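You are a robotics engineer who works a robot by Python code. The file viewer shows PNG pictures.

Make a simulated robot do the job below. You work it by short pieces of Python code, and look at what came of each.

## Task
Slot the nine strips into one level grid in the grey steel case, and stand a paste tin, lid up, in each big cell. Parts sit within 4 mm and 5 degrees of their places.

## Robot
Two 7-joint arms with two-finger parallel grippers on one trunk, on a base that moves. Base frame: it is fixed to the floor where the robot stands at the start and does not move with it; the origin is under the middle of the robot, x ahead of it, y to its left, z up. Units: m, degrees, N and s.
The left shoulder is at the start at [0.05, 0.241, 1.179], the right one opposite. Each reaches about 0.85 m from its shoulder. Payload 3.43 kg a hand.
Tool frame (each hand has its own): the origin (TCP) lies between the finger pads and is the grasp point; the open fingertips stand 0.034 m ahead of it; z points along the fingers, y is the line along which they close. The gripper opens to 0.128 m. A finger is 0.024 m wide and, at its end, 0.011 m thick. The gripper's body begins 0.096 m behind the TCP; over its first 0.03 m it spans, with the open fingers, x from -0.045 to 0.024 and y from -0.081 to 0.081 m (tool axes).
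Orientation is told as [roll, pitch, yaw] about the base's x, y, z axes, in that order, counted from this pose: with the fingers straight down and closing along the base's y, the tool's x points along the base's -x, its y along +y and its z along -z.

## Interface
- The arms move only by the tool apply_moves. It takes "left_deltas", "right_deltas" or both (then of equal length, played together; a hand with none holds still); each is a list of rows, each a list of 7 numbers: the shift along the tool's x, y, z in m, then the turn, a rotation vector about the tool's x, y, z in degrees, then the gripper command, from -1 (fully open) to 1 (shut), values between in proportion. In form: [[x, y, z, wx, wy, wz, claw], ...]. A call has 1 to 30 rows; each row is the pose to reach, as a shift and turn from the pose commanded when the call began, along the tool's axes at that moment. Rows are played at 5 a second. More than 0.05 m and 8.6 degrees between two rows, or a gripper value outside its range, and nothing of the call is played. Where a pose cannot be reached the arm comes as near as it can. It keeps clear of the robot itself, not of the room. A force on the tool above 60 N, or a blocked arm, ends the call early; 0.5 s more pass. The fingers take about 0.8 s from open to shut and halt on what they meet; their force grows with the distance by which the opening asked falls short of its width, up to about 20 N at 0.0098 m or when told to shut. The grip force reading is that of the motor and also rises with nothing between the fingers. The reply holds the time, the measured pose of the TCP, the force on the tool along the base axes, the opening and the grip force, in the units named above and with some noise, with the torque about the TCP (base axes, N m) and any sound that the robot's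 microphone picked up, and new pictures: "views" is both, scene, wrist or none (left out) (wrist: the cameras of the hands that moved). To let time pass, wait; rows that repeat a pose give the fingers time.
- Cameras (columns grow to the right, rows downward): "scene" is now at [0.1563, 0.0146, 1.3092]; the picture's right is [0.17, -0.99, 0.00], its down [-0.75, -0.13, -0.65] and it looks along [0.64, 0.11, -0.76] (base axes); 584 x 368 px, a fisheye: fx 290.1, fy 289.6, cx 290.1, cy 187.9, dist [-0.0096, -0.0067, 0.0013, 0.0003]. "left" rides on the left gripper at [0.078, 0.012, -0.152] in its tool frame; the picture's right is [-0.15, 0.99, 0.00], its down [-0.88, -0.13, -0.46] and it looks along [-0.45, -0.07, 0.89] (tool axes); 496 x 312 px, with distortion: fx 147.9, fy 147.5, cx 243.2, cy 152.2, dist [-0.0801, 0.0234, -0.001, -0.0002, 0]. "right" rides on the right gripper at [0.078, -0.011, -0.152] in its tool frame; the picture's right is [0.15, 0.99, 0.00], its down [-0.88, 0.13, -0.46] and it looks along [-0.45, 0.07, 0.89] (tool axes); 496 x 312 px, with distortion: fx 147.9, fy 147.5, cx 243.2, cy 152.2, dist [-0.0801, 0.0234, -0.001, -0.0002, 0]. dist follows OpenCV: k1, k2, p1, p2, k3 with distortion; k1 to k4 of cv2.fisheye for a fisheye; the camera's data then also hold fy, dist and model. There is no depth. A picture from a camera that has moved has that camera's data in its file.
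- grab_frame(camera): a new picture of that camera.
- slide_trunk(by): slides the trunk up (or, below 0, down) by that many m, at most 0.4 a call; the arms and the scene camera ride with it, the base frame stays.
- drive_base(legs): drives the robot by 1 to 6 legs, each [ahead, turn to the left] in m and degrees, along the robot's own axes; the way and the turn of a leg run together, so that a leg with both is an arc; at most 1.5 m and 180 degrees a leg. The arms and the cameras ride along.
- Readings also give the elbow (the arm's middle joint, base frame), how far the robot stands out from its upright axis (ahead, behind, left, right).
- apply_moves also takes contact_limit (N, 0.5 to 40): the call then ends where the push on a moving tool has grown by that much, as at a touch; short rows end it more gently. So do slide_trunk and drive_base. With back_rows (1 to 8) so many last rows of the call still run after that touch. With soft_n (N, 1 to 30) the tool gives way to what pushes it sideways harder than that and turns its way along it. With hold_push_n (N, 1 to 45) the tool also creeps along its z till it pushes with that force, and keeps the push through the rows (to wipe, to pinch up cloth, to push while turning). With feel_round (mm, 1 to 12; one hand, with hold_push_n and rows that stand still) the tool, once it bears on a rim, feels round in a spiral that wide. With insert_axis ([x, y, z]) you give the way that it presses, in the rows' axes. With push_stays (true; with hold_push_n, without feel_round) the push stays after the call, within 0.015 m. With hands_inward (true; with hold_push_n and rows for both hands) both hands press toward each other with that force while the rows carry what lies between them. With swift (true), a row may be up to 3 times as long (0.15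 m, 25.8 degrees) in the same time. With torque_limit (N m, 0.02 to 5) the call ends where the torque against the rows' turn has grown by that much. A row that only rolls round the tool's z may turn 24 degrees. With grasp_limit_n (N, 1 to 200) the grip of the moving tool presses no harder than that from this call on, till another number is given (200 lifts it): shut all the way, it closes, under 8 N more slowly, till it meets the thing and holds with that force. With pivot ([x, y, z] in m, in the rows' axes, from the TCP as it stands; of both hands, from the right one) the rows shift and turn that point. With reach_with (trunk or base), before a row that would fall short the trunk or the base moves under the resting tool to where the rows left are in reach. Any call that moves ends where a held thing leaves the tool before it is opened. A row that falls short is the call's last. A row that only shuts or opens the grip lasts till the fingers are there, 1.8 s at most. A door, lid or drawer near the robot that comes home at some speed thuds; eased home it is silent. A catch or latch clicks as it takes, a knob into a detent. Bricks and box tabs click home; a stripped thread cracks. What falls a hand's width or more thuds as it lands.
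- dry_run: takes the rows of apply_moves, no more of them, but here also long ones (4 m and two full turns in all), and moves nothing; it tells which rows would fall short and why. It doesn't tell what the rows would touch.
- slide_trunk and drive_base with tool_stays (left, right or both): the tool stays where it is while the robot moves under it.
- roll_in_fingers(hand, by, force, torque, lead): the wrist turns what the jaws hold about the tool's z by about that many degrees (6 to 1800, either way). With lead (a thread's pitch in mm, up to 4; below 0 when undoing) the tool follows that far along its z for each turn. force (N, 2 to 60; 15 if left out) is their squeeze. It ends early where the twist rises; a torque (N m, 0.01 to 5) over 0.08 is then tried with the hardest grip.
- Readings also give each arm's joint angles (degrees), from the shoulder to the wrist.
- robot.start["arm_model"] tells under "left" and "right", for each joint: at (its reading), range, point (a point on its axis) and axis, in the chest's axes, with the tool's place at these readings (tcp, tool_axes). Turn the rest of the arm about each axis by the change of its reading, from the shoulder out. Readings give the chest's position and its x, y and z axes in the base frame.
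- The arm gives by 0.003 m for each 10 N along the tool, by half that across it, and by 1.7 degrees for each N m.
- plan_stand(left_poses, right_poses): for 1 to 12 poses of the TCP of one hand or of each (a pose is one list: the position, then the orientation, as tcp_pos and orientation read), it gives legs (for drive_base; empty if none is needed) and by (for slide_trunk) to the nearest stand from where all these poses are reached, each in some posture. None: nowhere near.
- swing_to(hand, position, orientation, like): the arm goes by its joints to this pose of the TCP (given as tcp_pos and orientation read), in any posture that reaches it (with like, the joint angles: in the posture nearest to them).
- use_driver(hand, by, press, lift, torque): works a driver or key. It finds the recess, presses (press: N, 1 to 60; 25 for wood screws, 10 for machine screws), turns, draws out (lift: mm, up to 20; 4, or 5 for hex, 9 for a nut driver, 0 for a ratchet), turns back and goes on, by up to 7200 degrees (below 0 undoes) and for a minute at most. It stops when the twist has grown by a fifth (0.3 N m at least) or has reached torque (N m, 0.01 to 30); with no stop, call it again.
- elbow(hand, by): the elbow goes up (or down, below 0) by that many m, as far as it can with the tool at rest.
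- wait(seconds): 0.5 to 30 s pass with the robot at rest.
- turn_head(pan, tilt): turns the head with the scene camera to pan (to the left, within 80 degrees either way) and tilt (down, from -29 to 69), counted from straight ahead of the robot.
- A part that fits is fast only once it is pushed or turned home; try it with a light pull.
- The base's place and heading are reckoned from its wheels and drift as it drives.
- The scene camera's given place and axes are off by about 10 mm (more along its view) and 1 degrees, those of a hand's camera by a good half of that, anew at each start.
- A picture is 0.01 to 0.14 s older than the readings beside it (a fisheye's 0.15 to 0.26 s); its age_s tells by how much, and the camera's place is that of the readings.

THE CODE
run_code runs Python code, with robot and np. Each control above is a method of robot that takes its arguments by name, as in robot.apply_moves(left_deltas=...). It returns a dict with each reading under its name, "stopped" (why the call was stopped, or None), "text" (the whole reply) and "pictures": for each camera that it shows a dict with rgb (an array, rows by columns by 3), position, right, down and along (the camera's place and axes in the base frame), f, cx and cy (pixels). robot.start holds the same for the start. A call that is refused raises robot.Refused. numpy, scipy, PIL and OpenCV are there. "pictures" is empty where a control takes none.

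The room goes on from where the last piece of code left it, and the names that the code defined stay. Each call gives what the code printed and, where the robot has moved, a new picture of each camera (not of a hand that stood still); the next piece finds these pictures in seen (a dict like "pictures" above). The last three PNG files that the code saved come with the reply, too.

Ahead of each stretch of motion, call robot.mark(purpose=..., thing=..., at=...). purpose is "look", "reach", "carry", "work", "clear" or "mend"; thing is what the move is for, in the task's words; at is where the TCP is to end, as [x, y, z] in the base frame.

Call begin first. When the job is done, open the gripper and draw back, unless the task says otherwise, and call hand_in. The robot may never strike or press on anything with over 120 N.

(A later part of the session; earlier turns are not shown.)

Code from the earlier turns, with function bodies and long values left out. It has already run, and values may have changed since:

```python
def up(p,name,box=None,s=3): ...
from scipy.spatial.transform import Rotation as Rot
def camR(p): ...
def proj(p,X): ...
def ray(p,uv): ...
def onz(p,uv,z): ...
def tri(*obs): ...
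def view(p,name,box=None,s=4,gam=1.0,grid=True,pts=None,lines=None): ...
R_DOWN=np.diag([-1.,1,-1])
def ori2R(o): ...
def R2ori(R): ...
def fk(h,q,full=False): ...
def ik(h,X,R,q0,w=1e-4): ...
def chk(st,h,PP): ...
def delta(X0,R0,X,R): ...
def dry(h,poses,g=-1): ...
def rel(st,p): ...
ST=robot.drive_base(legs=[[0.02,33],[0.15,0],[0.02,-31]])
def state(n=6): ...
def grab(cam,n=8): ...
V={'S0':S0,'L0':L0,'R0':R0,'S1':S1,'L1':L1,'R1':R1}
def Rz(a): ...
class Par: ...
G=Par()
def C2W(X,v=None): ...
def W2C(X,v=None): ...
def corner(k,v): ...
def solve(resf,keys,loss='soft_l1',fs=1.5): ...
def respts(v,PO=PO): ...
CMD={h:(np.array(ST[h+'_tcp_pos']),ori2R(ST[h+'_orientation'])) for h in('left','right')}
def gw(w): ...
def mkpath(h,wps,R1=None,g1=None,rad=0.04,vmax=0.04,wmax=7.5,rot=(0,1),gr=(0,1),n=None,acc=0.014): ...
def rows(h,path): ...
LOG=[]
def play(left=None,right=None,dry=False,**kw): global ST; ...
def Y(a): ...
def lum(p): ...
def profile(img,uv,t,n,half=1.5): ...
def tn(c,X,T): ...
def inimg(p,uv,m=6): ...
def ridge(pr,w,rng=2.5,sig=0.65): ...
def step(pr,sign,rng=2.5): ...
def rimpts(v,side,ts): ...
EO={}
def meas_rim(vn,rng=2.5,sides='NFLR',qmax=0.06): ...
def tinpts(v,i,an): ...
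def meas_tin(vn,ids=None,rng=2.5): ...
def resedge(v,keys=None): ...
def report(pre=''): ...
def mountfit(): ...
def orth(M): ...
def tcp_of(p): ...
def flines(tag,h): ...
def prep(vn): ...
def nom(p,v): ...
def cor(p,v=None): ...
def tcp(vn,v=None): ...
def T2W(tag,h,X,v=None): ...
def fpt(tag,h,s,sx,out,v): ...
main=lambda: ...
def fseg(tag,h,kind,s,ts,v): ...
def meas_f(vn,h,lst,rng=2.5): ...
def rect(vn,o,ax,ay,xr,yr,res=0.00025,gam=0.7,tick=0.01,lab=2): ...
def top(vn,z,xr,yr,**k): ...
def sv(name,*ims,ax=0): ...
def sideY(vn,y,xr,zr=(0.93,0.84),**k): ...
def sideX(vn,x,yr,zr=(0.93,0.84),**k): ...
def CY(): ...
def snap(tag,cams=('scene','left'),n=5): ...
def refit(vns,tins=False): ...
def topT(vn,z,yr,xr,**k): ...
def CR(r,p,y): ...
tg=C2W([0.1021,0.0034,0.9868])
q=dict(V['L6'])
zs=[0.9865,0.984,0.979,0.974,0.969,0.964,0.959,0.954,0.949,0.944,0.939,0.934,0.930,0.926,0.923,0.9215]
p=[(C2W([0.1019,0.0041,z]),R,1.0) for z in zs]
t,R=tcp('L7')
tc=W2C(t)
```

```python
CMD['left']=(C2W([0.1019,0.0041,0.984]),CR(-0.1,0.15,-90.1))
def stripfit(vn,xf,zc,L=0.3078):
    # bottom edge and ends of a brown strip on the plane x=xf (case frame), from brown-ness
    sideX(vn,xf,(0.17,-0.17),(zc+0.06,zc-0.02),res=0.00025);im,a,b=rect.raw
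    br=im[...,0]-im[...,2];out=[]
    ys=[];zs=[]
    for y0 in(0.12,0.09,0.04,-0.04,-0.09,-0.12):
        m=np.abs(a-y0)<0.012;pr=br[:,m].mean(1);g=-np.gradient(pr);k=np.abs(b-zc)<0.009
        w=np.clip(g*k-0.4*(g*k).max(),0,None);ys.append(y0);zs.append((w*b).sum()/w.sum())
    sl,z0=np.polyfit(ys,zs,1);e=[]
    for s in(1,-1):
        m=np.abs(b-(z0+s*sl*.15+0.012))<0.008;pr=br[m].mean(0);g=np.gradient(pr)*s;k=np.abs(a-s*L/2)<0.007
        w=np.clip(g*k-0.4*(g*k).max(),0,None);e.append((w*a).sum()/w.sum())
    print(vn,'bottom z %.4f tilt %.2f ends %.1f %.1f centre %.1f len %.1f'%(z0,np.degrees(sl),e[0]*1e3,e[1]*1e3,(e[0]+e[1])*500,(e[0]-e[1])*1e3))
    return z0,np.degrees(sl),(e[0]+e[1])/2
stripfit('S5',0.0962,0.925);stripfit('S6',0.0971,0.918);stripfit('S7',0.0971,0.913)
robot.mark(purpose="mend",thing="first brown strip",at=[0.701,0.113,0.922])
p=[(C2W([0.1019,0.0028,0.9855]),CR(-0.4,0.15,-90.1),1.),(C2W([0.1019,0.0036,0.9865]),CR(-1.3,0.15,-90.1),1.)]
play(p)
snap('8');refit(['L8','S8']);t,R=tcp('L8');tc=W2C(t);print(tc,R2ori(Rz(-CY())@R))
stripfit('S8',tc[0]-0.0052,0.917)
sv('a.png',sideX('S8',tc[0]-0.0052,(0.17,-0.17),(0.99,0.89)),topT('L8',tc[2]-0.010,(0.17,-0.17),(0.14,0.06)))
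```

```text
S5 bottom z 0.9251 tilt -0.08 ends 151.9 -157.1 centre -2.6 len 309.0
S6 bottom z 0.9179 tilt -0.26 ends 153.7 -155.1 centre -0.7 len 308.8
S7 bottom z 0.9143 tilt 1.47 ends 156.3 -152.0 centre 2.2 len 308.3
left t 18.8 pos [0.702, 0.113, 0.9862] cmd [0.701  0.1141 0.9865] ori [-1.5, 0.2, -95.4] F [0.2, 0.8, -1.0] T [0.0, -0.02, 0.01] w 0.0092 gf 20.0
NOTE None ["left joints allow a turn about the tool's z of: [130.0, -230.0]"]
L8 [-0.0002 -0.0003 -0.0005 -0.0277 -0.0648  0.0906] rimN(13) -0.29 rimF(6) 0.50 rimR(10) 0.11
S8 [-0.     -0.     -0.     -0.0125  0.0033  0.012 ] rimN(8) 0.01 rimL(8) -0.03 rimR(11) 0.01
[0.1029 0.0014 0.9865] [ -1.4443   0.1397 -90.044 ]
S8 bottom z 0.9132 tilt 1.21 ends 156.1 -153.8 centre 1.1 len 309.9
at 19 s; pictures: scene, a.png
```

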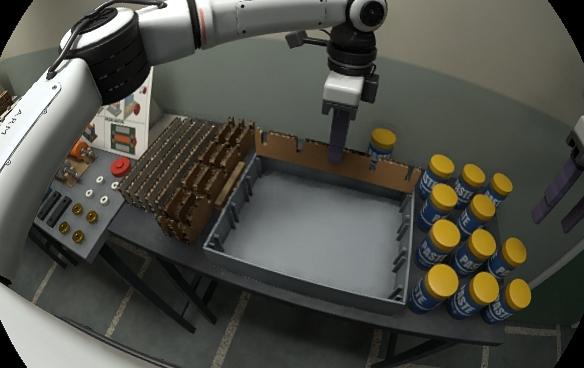

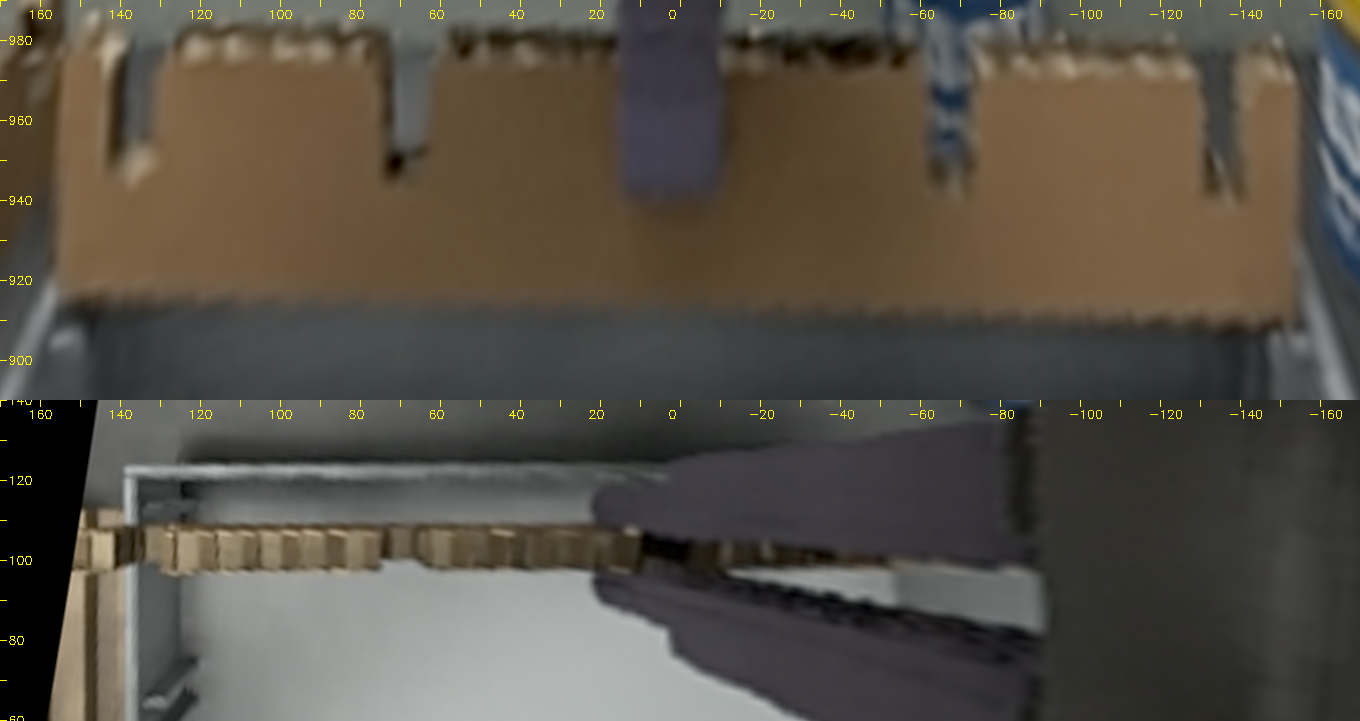

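```python
snap('9')
for vn in('S5','S6','S7','S8','S9','L5','L6','L7','L8','L9'): print(vn,V[vn]['raw']['position'],V[vn]['raw']['along'],V[vn]['age_s'])
for vn in('L5','L6','L7','L8','L9'):
    G.prior['n'+vn]=(np.zeros(6),np.array([.003]*3+[.15]*3));refit([vn]);t,R=tcp(vn);print(W2C(t),R2ori(Rz(-CY())@R),G.sd['n'+vn])
for vn in('S5','S6','S7','S8','S9'): stripfit(vn,0.0966,{'S5':.925,'S6':.918}.get(vn,.915))
sv('a.png',*[sideX(vn,0.0966-.011,(0.04,-0.04),(1.07,0.91),res=.0002) for vn in('S5','S6','S7','S9')],ax=1)
for s in LOG[-5:]: print(s['time'],s['left_joint angles'],s['chest position'],s['robot x, y, heading'])
```

```text
S5 [0.3218 0.1131 1.3102] [ 0.6408  0.1257 -0.7574] 0.231
S6 [0.3219 0.113  1.3101] [ 0.6407  0.1257 -0.7575] 0.232
S7 [0.3217 0.1131 1.3101] [ 0.6408  0.1258 -0.7573] 0.232
S8 [0.3219 0.1129 1.3101] [ 0.6407  0.1258 -0.7574] 0.232
S9 [0.3219 0.1129 1.3101] [ 0.6407  0.1258 -0.7574] 0.232
L5 [0.7177 0.1853 1.1434] [-0.1033 -0.445  -0.8895] 0.112
L6 [0.7203 0.1892 1.137 ] [-0.1127 -0.4457 -0.888 ] 0.112
L7 [0.7216 0.1895 1.1371] [-0.1151 -0.4406 -0.8903] 0.112
L8 [0.7235 0.1869 1.1391] [-0.1328 -0.438  -0.8891] 0.112
L9 [0.7235 0.1869 1.1391] [-0.1328 -0.438  -0.8891] 0.112
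L5 [-0.0003  0.0007 -0.0001 -0.0177  0.0201  0.0114] rimN(14) -0.00 rimF(5) 0.02 rimR(10) 0.00
[ 0.1014 -0.0008  0.9924] [  0.1635  -0.1338 -89.8283] [0.0005 0.0008 0.0006 0.1282 0.1077 0.0823]
L6 [-0.0006 -0.0009  0.0008 -0.0425 -0.0821  0.1726] rimN(10) -0.21 rimF(6) 0.20 rimL(4) -0.08 rimR(12) 0.11
[0.1023 0.001  0.9876] [ -0.2022  -0.3034 -89.7729] [0.0006 0.0008 0.0007 0.1394 0.1361 0.1071]
L7 [-0.0012  0.0001 -0.0015  0.0148 -0.0041  0.012 ] rimN(11) -0.01 rimF(7) 0.00
[0.1017 0.0031 0.9833] [ -0.3086   0.094  -90.2228] [0.0007 0.003  0.0008 0.1424 0.1442 0.1347]
L8 [-0.0009 -0.0026 -0.002  -0.0418 -0.0454  0.0095] rimN(12) -0.01 rimF(3) 0.10 rimR(10) -0.00
[ 0.1022 -0.001   0.985 ] [ -1.4622   0.1239 -90.1252] [0.0007 0.0013 0.0009 0.1375 0.1423 0.1349]
L9 [-0.0009 -0.0027 -0.0021 -0.0477 -0.0473 -0.0005] rimN(13) 0.02 rimF(4) 0.03 rimR(10) -0.01
[ 0.1021 -0.0011  0.9849] [ -1.4597   0.1182 -90.1352] [0.0007 0.0013 0.0008 0.1357 0.1423 0.132 ]
S5 bottom z 0.9247 tilt -0.08 ends 152.1 -157.2 centre -2.6 len 309.3
S6 bottom z 0.9184 tilt -0.26 ends 153.5 -155.0 centre -0.7 len 308.5
S7 bottom z 0.9148 tilt 1.47 ends 156.1 -151.8 centre 2.1 len 307.9
S8 bottom z 0.9142 tilt 1.28 ends 155.6 -153.5 centre 1.0 len 309.1
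S9 bottom z 0.9143 tilt 1.30 ends 155.6 -153.5 centre 1.1 len 309.0
11.4 [99.6, 37.0, -106.3, 90.9, 97.7, -79.4, 45.4] [0.1666, 0.0942, 1.1784] [0.1674, 0.0963, 1.6]
16.1 [98.7, 4.5, -95.2, 62.7, 99.7, -89.8, -38.9] [0.166, 0.0938, 1.1801] [0.1674, 0.0963, 1.6]
16.8 [98.1, 4.6, -95.3, 62.2, 99.6, -89.6, -39.5] [0.1661, 0.0937, 1.1801] [0.1674, 0.0962, 1.6]
18.1 [97.7, 4.6, -95.2, 62.3, 99.1, -89.8, -39.8] [0.166, 0.0938, 1.1801] [0.1674, 0.0963, 1.6]
18.8 [97.7, 3.6, -95.0, 59.9, 99.9, -91.1, -40.9] [0.1661, 0.0937, 1.1801] [0.1674, 0.0963, 1.6]
at 19 s; pictures: a.png
```

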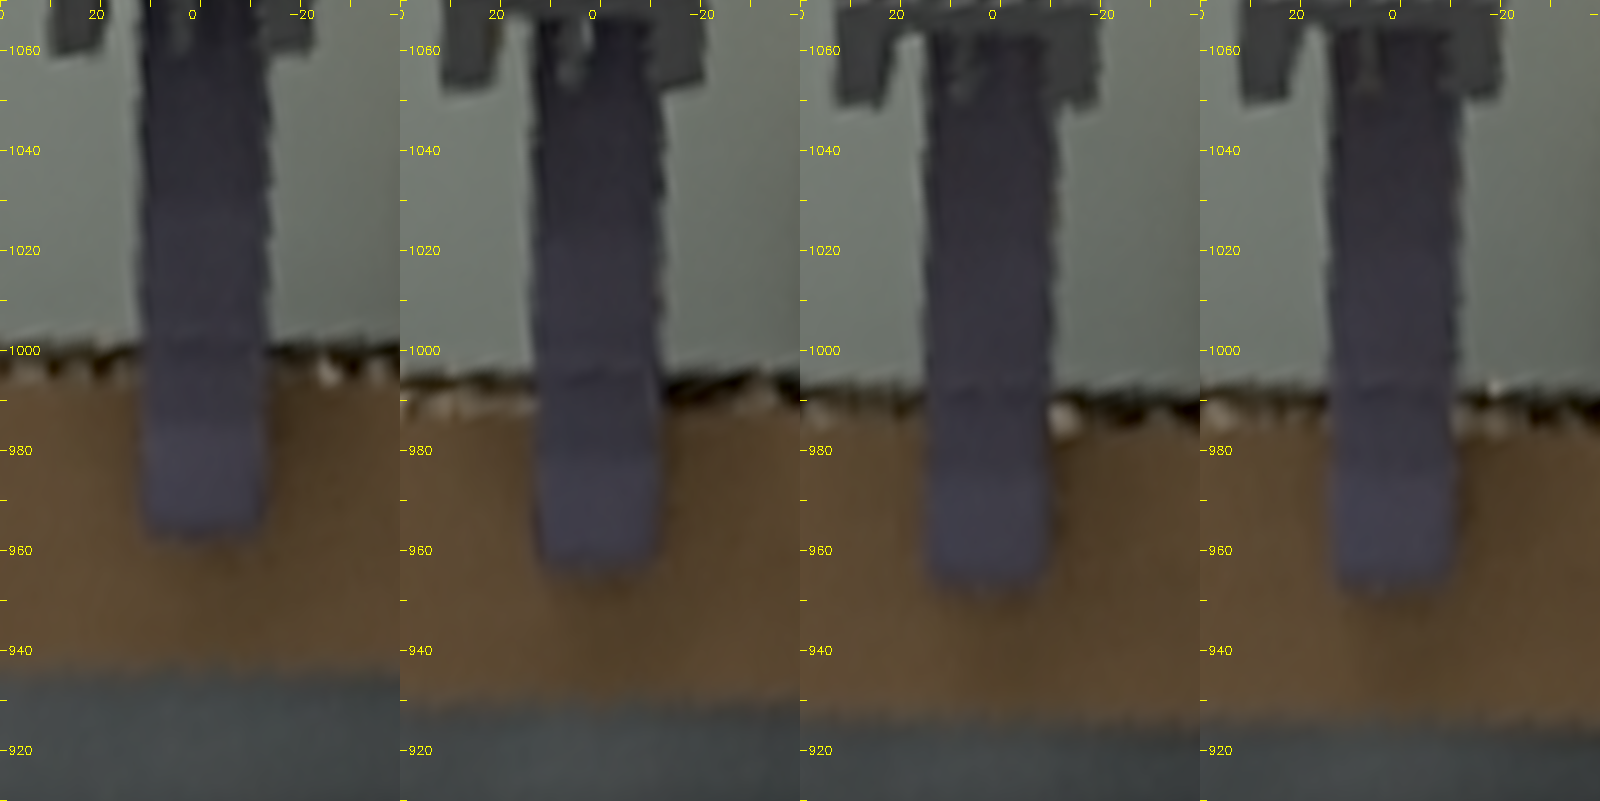

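```python
for vn in('S6','S7','S8','S9','L6','L7','L8','L9'):
    for k in [k for k in EO if k[0]==vn]: EO.pop(k)
def settle():
    global ST
    ST=robot.wait(seconds=0.5);print('wait',ST['left_tcp_pos'],ST['left_orientation'],ST['left_force'],ST['left_wrist_torque'])
settle()
snap('10');refit(['L10','S10']);t,R=tcp('L10');tc=W2C(t);print(tc,R2ori(Rz(-CY())@R))
stripfit('S10',tc[0]-0.0052,0.917)
sv('a.png',sideX('S10',tc[0]-0.0052,(0.17,-0.17),(0.99,0.89)),topT('L10',tc[2]-0.010,(0.17,-0.17),(0.14,0.06)))
```

```text
wait [0.7017, 0.113, 0.986] [-1.5, 0.3, -95.5] [0.0, 0.2, 0.1] [-0.03, -0.01, -0.01]
L10 [-0.0002 -0.0004 -0.0003 -0.044  -0.0274  0.0896] rimN(11) -0.31 rimF(7) 0.28 rimR(9) 0.28
S10 [-0.     -0.      0.     -0.0089 -0.0024  0.0103] rimN(8) -0.01 rimL(10) 0.04 rimR(10) 0.00
[0.1024 0.0012 0.9866] [ -1.4375   0.2064 -90.134 ]
S10 bottom z 0.9146 tilt 1.42 ends 156.6 -152.9 centre 1.8 len 309.5
at 19 s; pictures: scene, a.png
```

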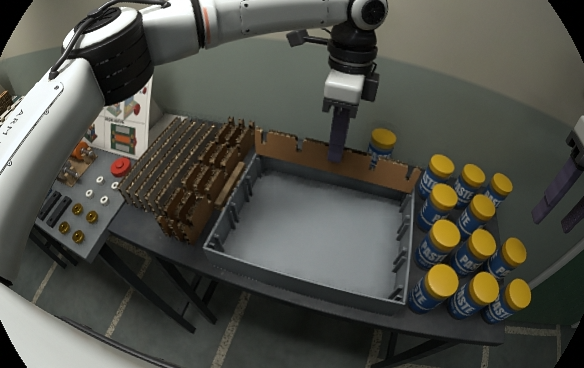

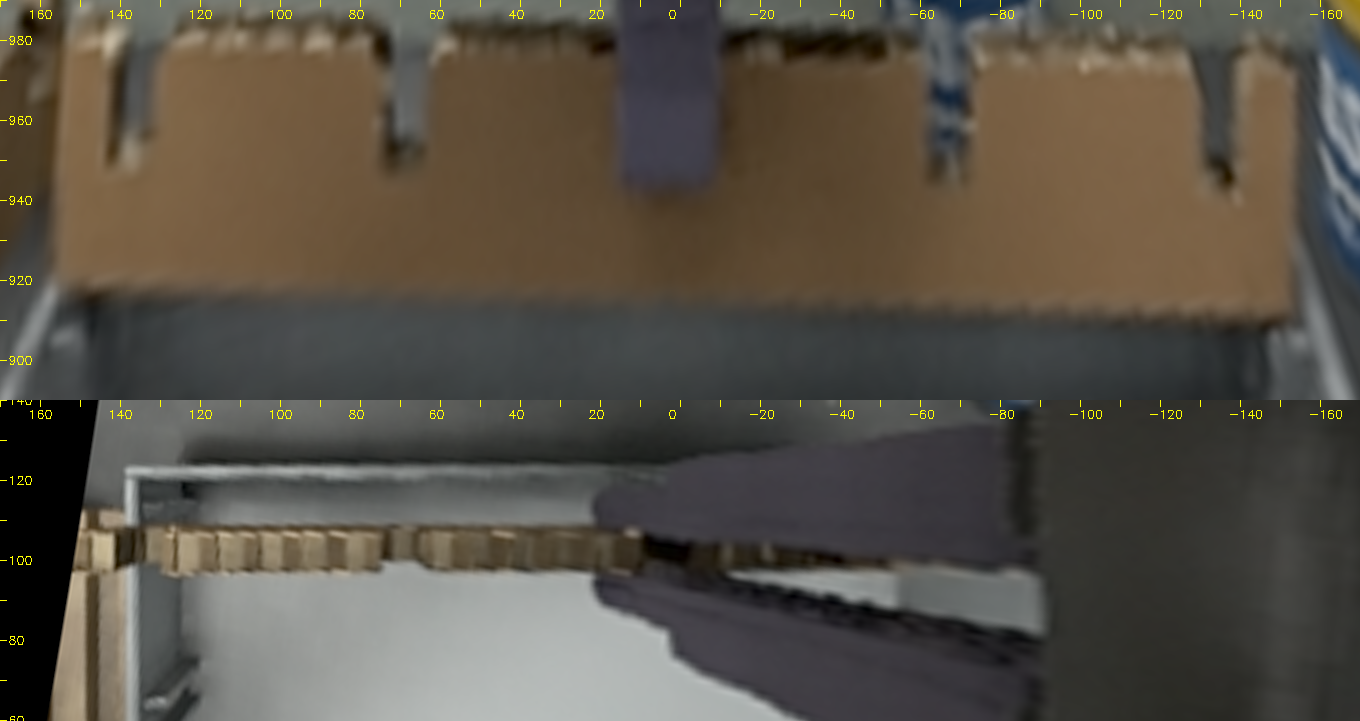

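```python
def CR(tx,ty,y): return Rz(CY())@Rot.from_euler('XYZ',[tx,ty,y],degrees=True).as_matrix()@R_DOWN
def cori(R): return Rot.from_matrix(Rz(-CY())@R@R_DOWN.T).as_euler('XYZ',degrees=True)
for k in [k for k in EO if k[0] in('L10','S10')]: EO.pop(k)
p=[(C2W([0.1019,0.0030,0.9885]),CR(-0.8,0.4,-90.05),1.),(C2W([0.1017,0.0031,0.9885]),CR(-1.25,-0.1,-90.0),1.),(C2W([0.1017,0.0031,0.988]),CR(-1.25,-0.1,-90.0),1.)]
play(p)
def look(tag,brown=True):
    snap(tag);refit(['L'+tag,'S'+tag]);t,R=tcp('L'+tag);tc=W2C(t);print('TCP',tc,cori(R),'cmd',W2C(CMD['left'][0]),cori(CMD['left'][1]));return tc
tc=look('11')
stripfit('S11',tc[0]-0.0052,0.919)
sv('a.png',sideX('S11',tc[0]-0.0052,(0.17,-0.17),(0.99,0.89)),topT('L11',tc[2]-0.010,(0.17,-0.17),(0.14,0.06)))
```

```text
left t 20.0 pos [0.7012, 0.1115, 0.9883] cmd [0.7007 0.1136 0.988 ] ori [0.3, -1.4, -95.5] F [-0.1, 1.1, 0.0] T [0.01, 0.0, 0.0] w 0.0092 gf 19.9
NOTE None ["left joints allow a turn about the tool's z of: [130.0, -210.0]"]
L11 [-0.0005  0.0003 -0.0001  0.0517  0.0545 -0.0163] rimN(12) 0.01 rimF(4) 0.26 rimR(12) -0.11
S11 [ 0.     -0.     -0.     -0.0117  0.0008  0.0071] rimN(8) -0.00 rimL(8) 0.03 rimR(11) -0.01
TCP [0.1018 0.0014 0.9883] [ -1.3746  -0.2242 -90.2448] cmd [0.1017 0.0031 0.988 ] [ -1.25  -0.1  -90.  ]
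S11 bottom z 0.9185 tilt 0.27 ends 154.6 -153.4 centre 0.6 len 308.0
at 20 s; pictures: scene, a.png
```

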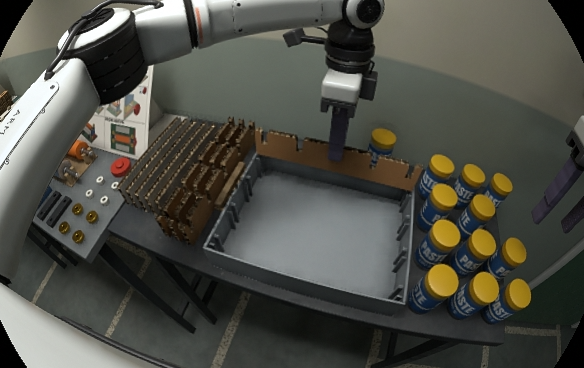

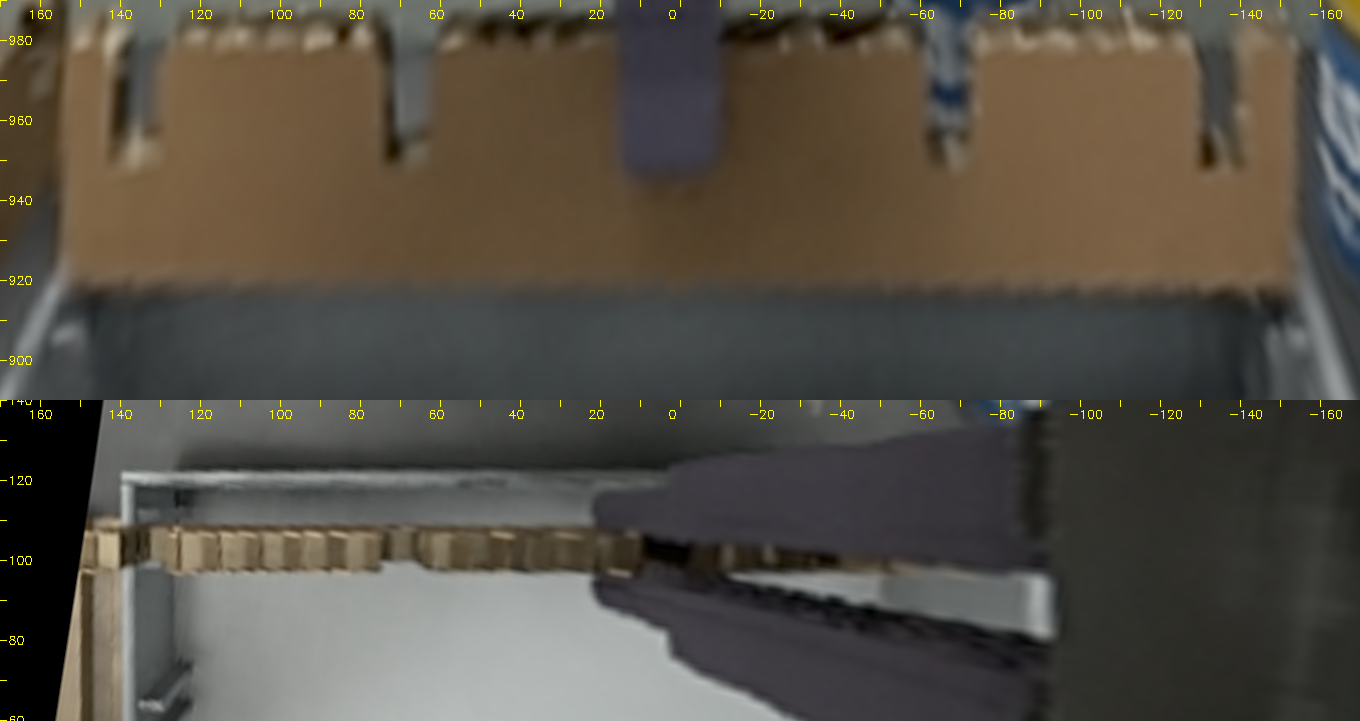

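```python
R=CR(-1.35,0.0,-89.85)
robot.mark(purpose="carry",thing="first brown strip",at=[0.701,0.112,0.922])
zs=[0.9875,0.986,0.984,0.9815,0.978,0.974,0.969,0.964,0.959,0.954,0.949,0.944,0.939,0.934,0.930,0.926,0.923,0.9215]
p=[(C2W([0.1017,0.0021,z]),R,1.0) for z in zs]
def guarded(h,p,lim,**kw):
    X0=CMD[h][0].copy()
    play(**{h:p},contact_limit=lim,**kw)
    if ST['stopped']:
        P=np.array([X0]+[q[0] for q in p]);z=ST[h+'_tcp_pos'][2];i=np.argmin(np.abs(P[1:,2]-z))
        CMD[h]=(np.array([P[i+1,0],P[i+1,1],z]),p[i][1])
    return ST['stopped']
guarded('left',p,2.5)
tc=look('12')
sv('a.png',sideX('S12',tc[0]-0.0052,(0.17,-0.17),(0.99,0.84)),topT('L12',tc[2]-0.010,(0.17,-0.17),(0.14,0.06)))
```

```text
left t 21.6 pos [0.7007, 0.1127, 0.9829] cmd [0.7006 0.1126 0.9215] ori [0.0, -1.5, -95.3] F [0.2, 1.1, -0.3] T [0.0, 0.02, 0.02] w 0.0092 gf 20.1
NOTE stopped in row 6 (left hand): the force on the tool changed by as much as was asked; the commanded pose now lies on the row's line, as far along as the tool got ["left joints allow a turn about the tool's z of: [130.0, -210.0]", "stopped in row 6 (left hand): the force on the tool changed by as much as was asked; the commanded pose now lies on the row's line, as far along as the tool got"]
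L12 [-0.0002 -0.0005  0.     -0.0868  0.0048  0.1128] rimN(7) -0.46 rimF(4) 0.47 rimR(12) 0.29
S12 [-0.     -0.0001 -0.     -0.0293  0.0052 -0.0035] rimN(8) 0.01 rimL(9) -0.08 rimR(9) 0.02
TCP [0.102  0.0008 0.9826] [ -1.6002   0.01   -89.8401] cmd [0.1017 0.0021 0.9829] [ -1.35   0.   -89.85]
at 22 s; pictures: scene, left, a.png
```

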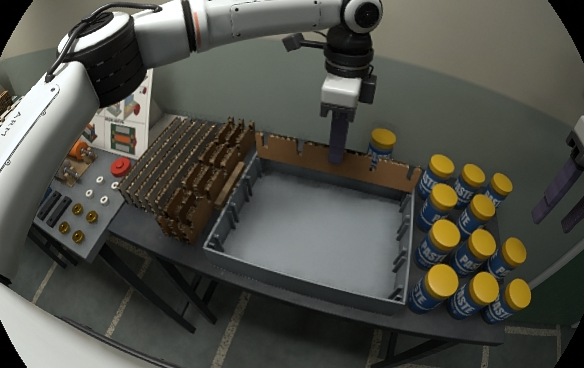

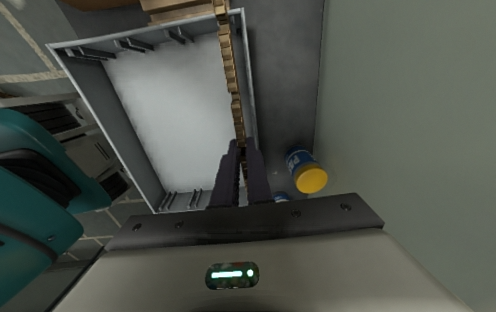

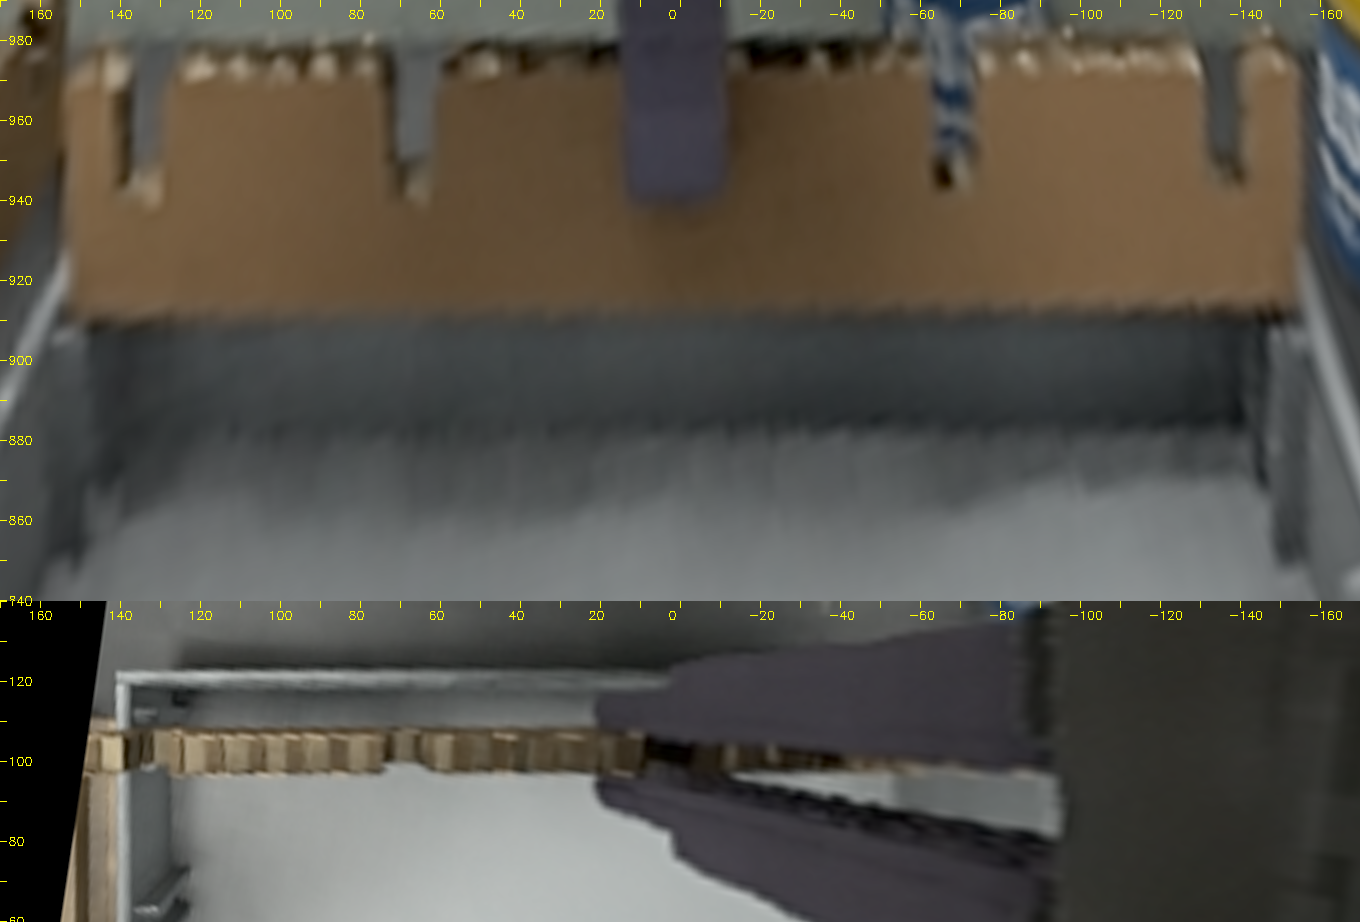

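```python
stripfit('S12',0.0968,0.912)
snap('12',('right',))
f=lambda vn,yr:sideX(vn,0.0968,yr,(0.95,0.89),res=.0001,tick=.005)
sv('a.png',np.concatenate([f(v,(0.175,0.135)) for v in('S1','S7','S11','S12')],1),np.concatenate([f(v,(-0.135,-0.175)) for v in('S1','S7','S11','S12')],1))
view(V['R12'],'b.png',(290,120,400,220),10,0.7)
print(LOG[-1]['text'])
```

```text
S12 bottom z 0.9123 tilt -0.56 ends 152.9 -154.7 centre -0.9 len 307.6
time: 21.6
left_tcp_pos: [0.7007, 0.1127, 0.9829]
left_orientation: [0.0, -1.5, -95.3]
left_force: [0.2, 1.1, -0.3]
left_wrist_torque: [0.0, 0.02, 0.02]
left_gripper_width: 0.0092
left_grip_force: 20.1
left_joint angles: [97.0, 5.7, -94.3, 63.5, 98.8, -88.8, -39.1]
left_elbow: [0.5181, 0.3525, 1.2182]
right_tcp_pos: [0.561, -0.2507, 1.0698]
right_orientation: [0.0, 0.1, -6.0]
right_force: [0.4, 0.2, -0.3]
right_wrist_torque: [-0.01, 0.01, 0.01]
right_gripper_width: 0.064
right_grip_force: 0.2
right_joint angles: [109.7, 72.1, -89.2, 111.5, -76.8, 105.9, -131.1]
right_elbow: [0.3355, -0.4299, 1.2201]
left joints allow a turn about the tool's z of: [130.0, -210.0]
trunk travel left (down, up): [-0.351, 0.05]
robot x, y, heading: [0.1674, 0.0963, 1.6]
stands out: [0.603, 0.28, 0.316, 0.592]
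chest position: [0.1661, 0.0938, 1.1801]
chest axes: [[0.9997, 0.026, -0.0001], [-0.026, 0.9997, -0.0001], [0.0001, 0.0001, 1.0]]
head pan, tilt: [9.6, 49.2]
stopped in row 6 (left hand): the force on the tool changed by as much as was asked; the commanded pose now lies on the row's line, as far along as the tool got
at 22 s; pictures: a.png, b.png
```

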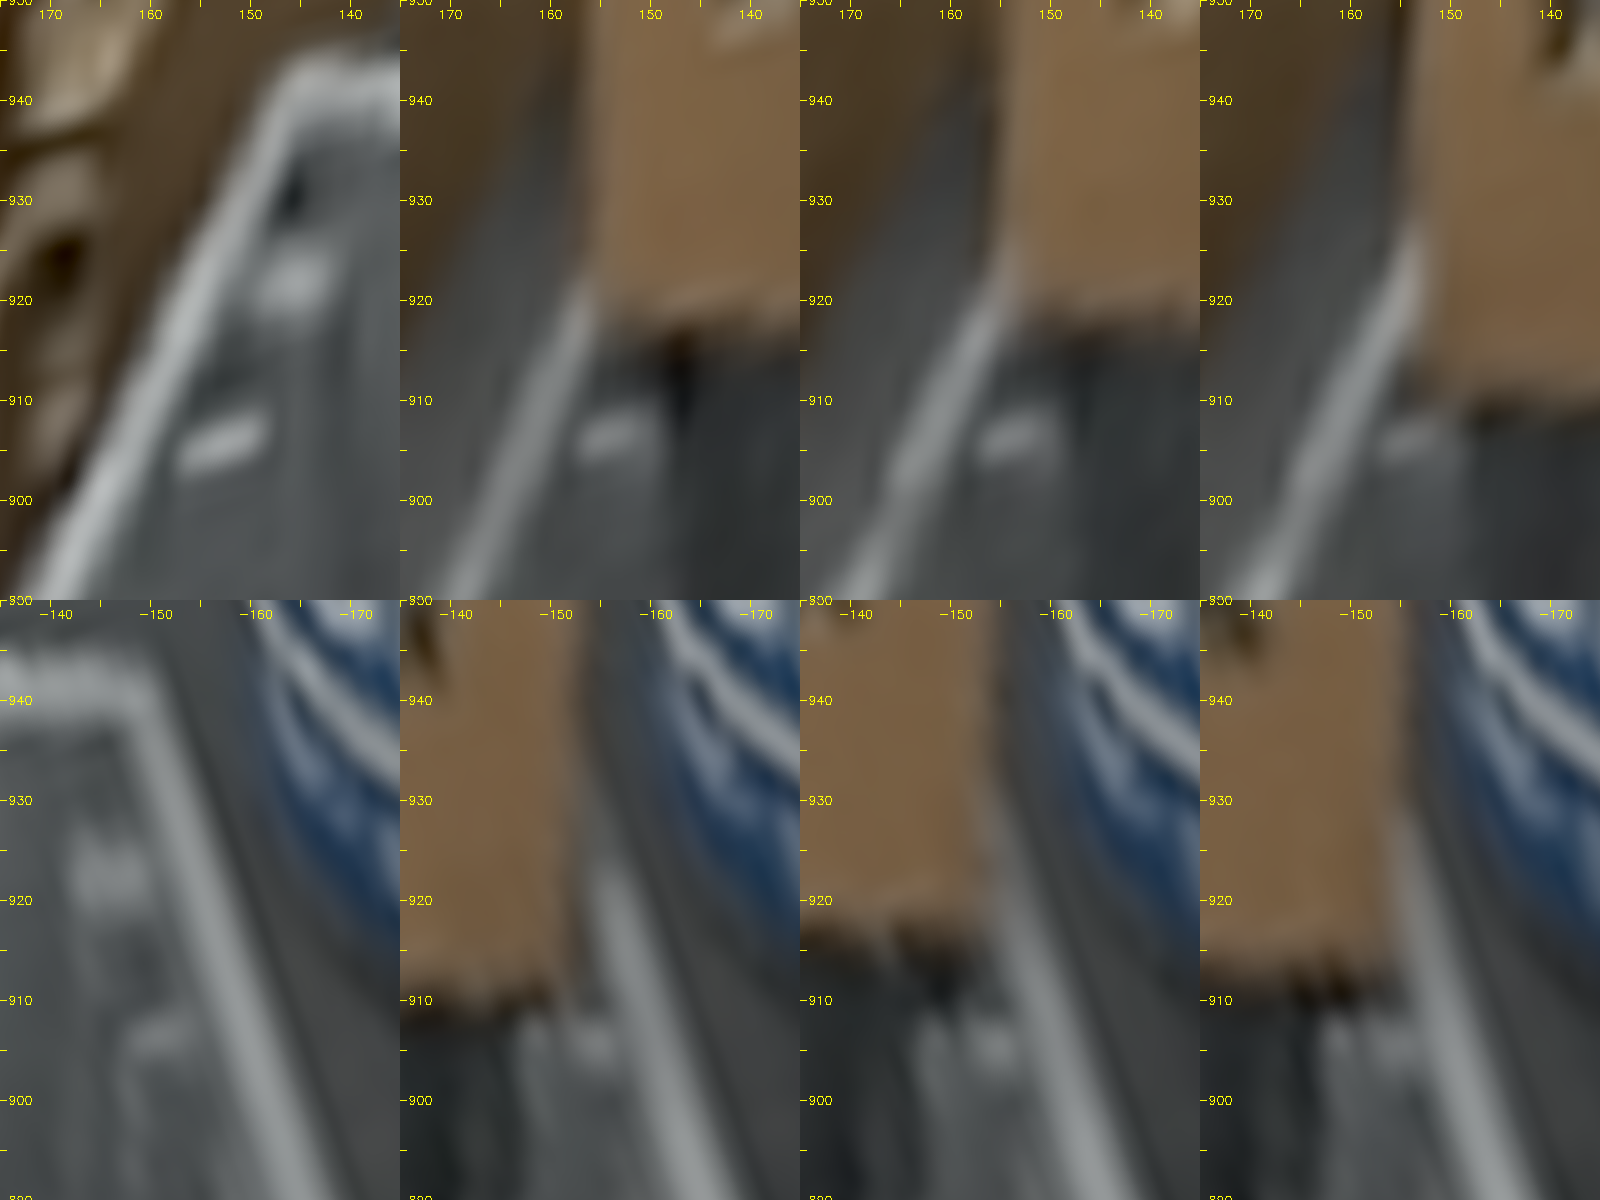

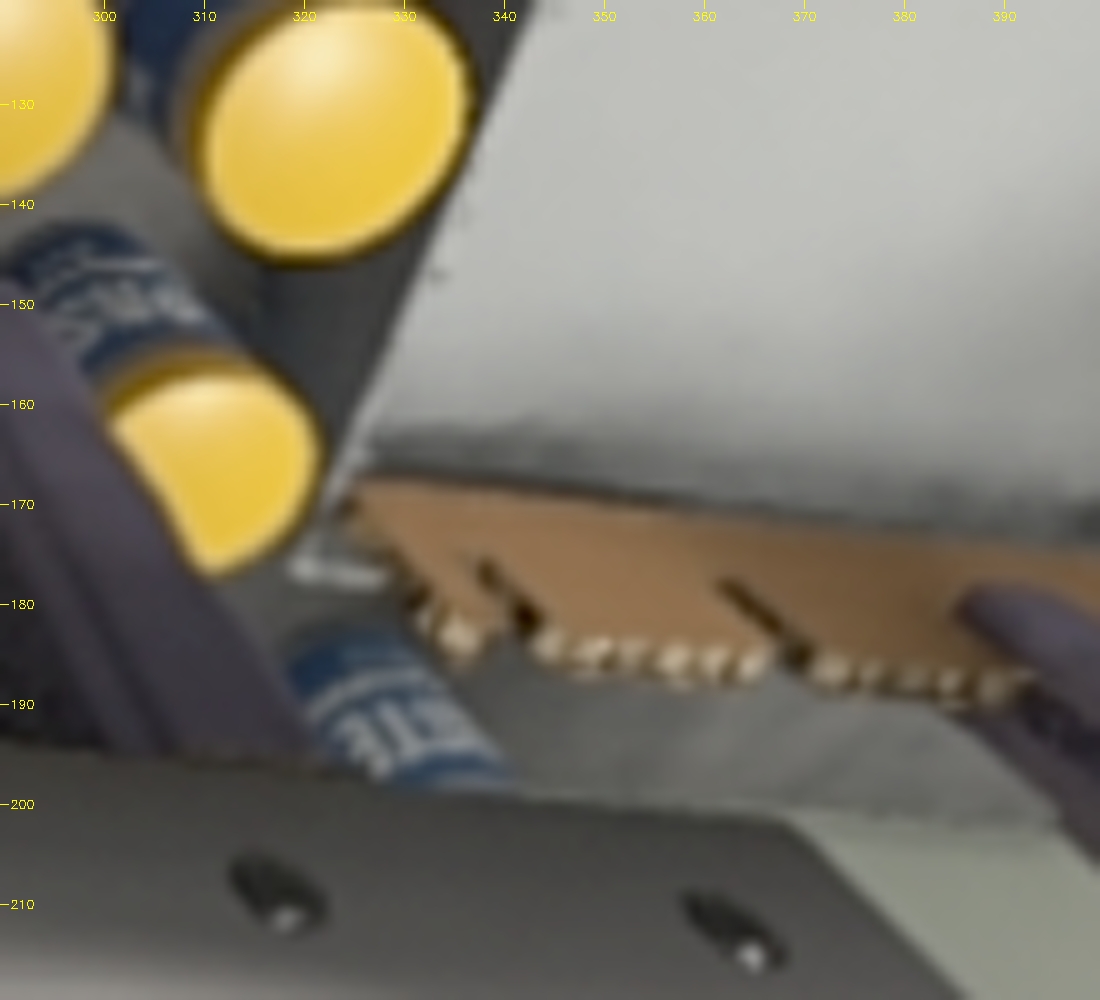

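```python
meas_rim('R12');meas_tin('R12');ks=[k for k in EO if k[0]=='R12'];solve(lambda v:resedge(v,ks),['nR12'],fs=1.);print(G.v['nR12'])
sv('a.png',*[sideX(vn,0.0968,(0.0,-0.18),(0.98,0.89),res=.000125) for vn in('S12','R12')])
sv('b.png',top('S1',0.908,(0.07,0.135),(-0.12,-0.18),res=.0001,tick=.005),top('R1',0.908,(0.07,0.135),(-0.12,-0.18),res=.0001,tick=.005),ax=1)
sv('c.png',sideY('L3',-0.147,(0.0,0.14),res=.0001,tick=.005),)
```

```text
[-0.0001  0.     -0.0001 -0.0517  0.0271  0.0089]
at 22 s; pictures: a.png, b.png, c.png
```

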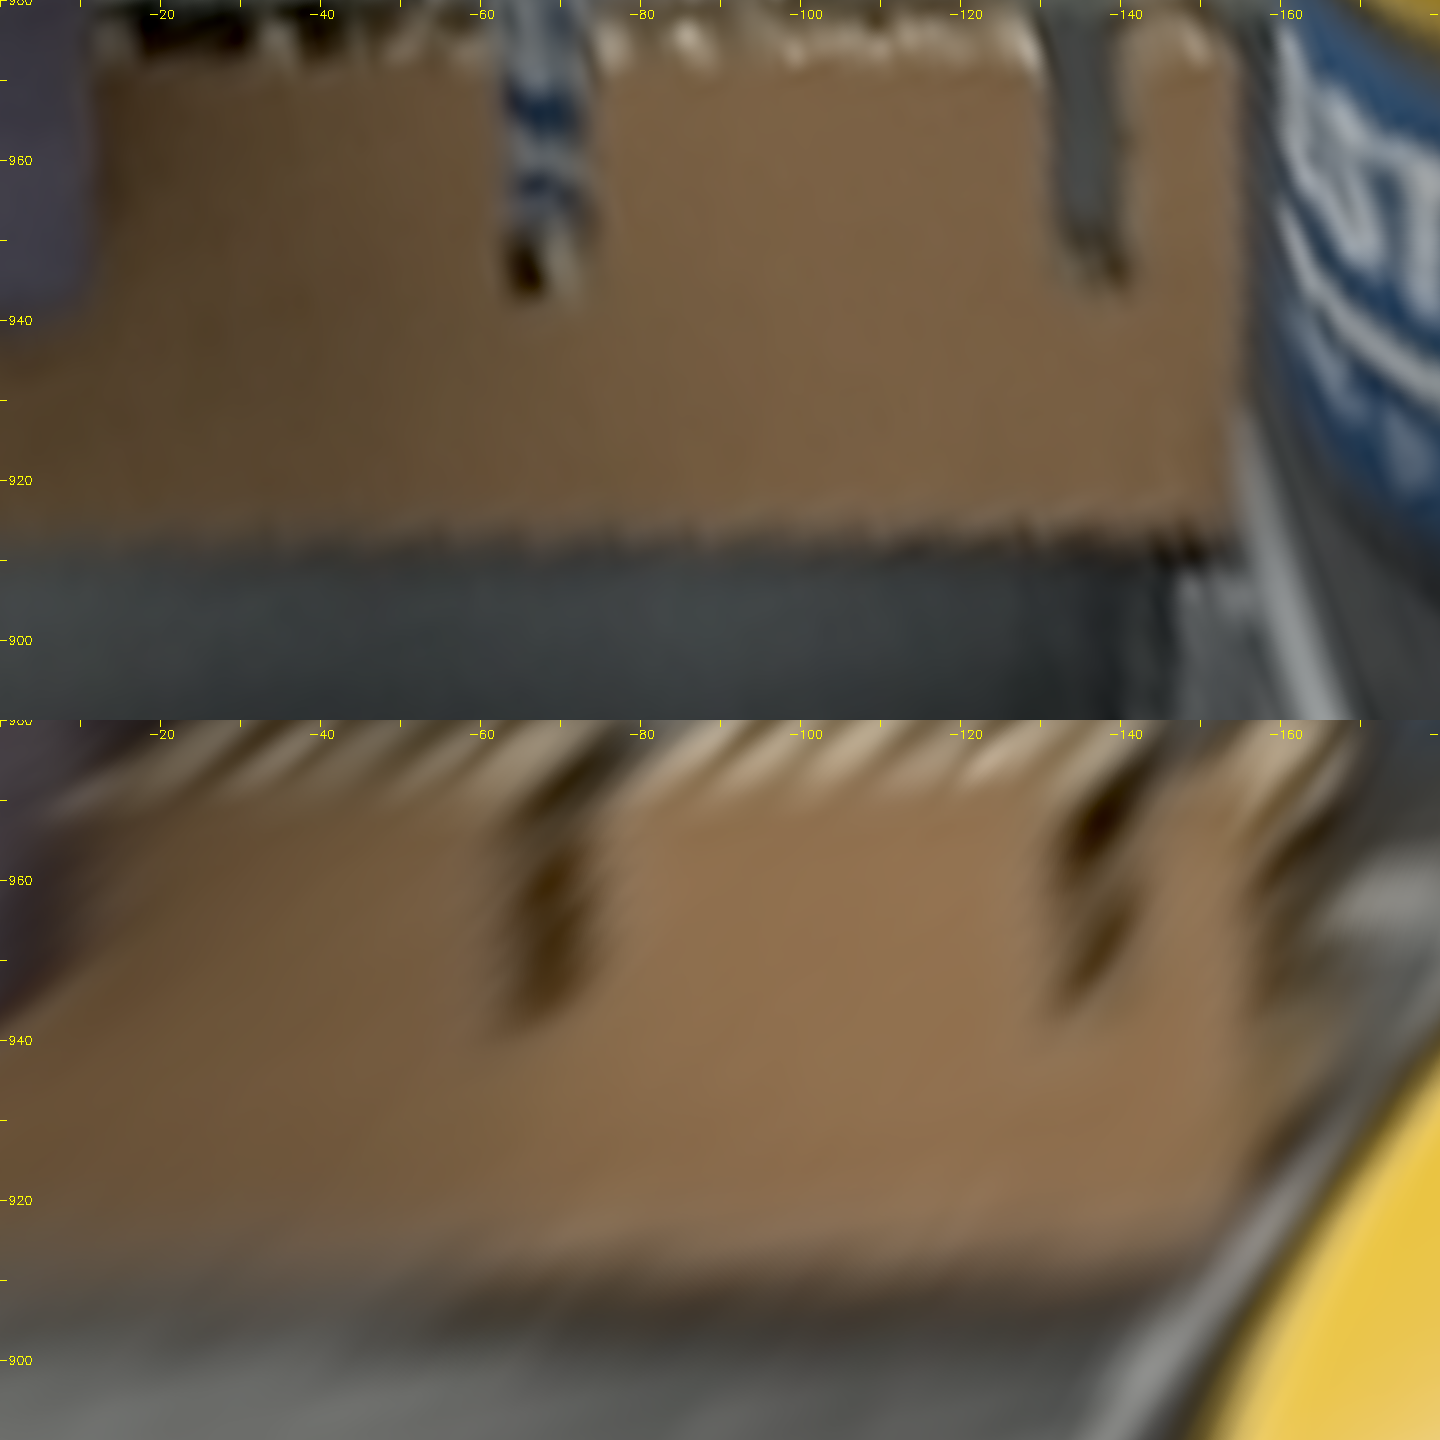

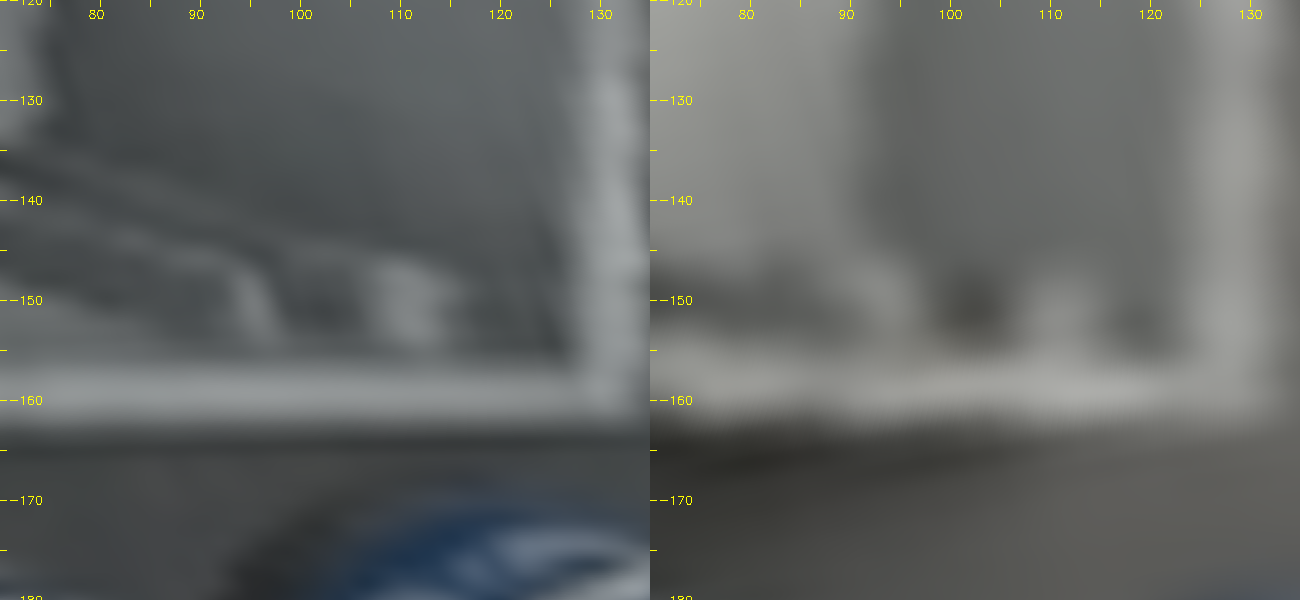

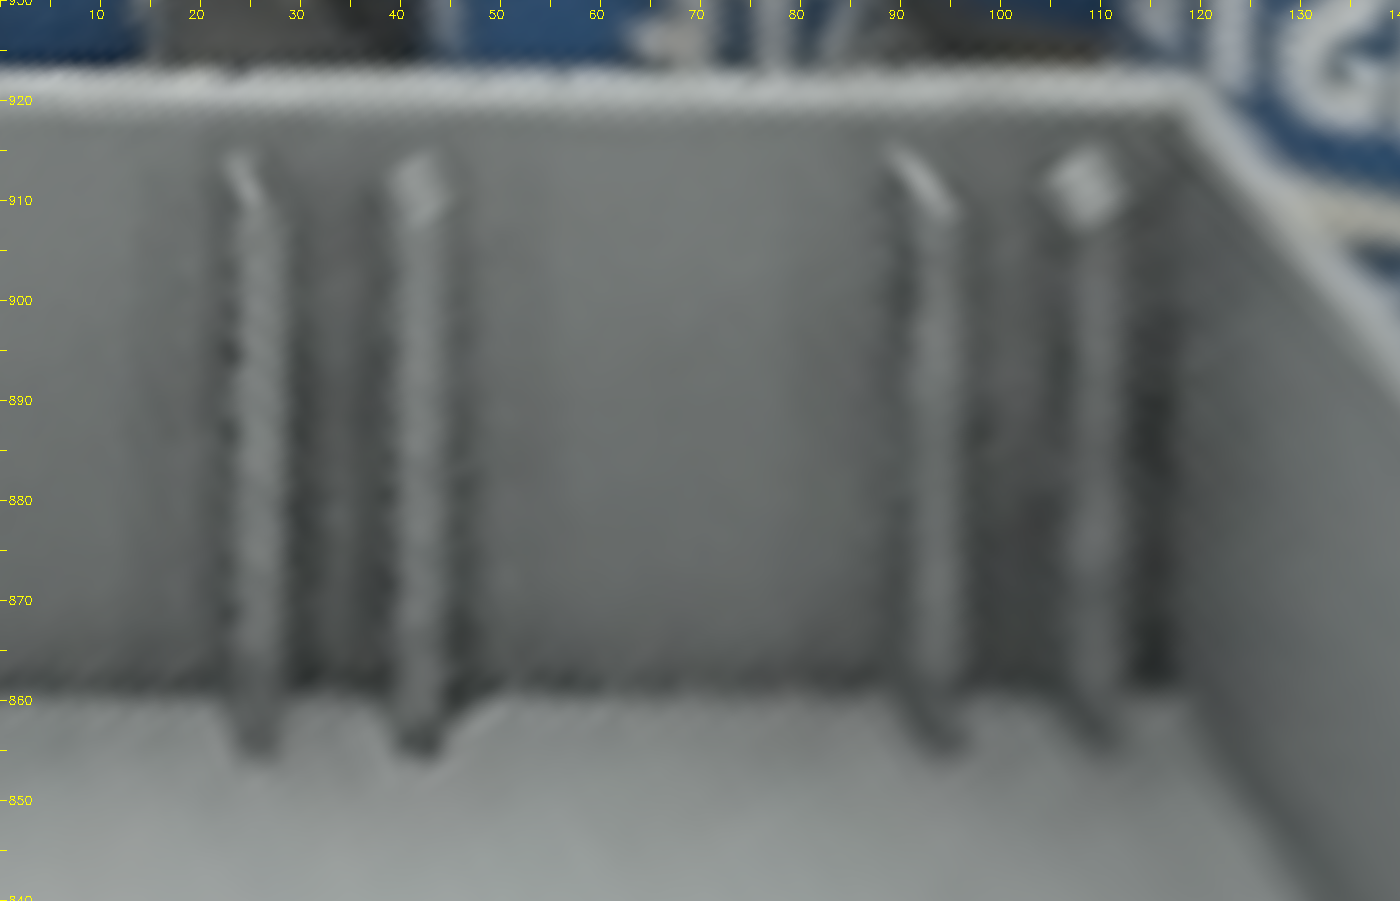

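```python
for k in [k for k in EO if k[0] in('L12','S12')]: EO.pop(k)
R=CR(-0.85,0.0,-90.0)
zs=[0.983,0.981,0.978,0.974,0.969,0.964,0.959,0.954,0.949,0.944,0.939,0.934,0.930,0.926,0.9235]
p=[(C2W([0.1011,0.0021,z]),R,1.0) for z in zs]
guarded('left',p,6)
tc=look('13')
sv('a.png',sideX('S13',tc[0]-0.0052,(0.17,-0.17),(0.99,0.84)),topT('L13',tc[2]-0.012,(0.17,-0.17),(0.14,0.06)))
```

```text
left t 25.1 pos [0.7, 0.1135, 0.9238] cmd [0.7    0.1127 0.9235] ori [0.0, -1.4, -95.2] F [3.4, 1.0, 3.9] T [-0.15, -0.05, -0.03] w 0.0092 gf 20.4
NOTE None ["left joints allow a turn about the tool's z of: [130.0, -210.0]"]
L13 [-0.0002  0.     -0.      0.0013  0.0151  0.0009] rimF(5) 0.06
S13 [ 0.0001 -0.0001 -0.0001 -0.0025 -0.0049 -0.0079] rimN(7) 0.01 rimF(19) -0.01 rimL(8) -0.00 rimR(12) -0.04
TCP [0.101  0.0021 0.9244] [ -1.354   -0.019  -89.9196] cmd [0.1011 0.0021 0.9235] [ -0.85   0.   -90.  ]
at 25 s; pictures: scene, left, a.png
```

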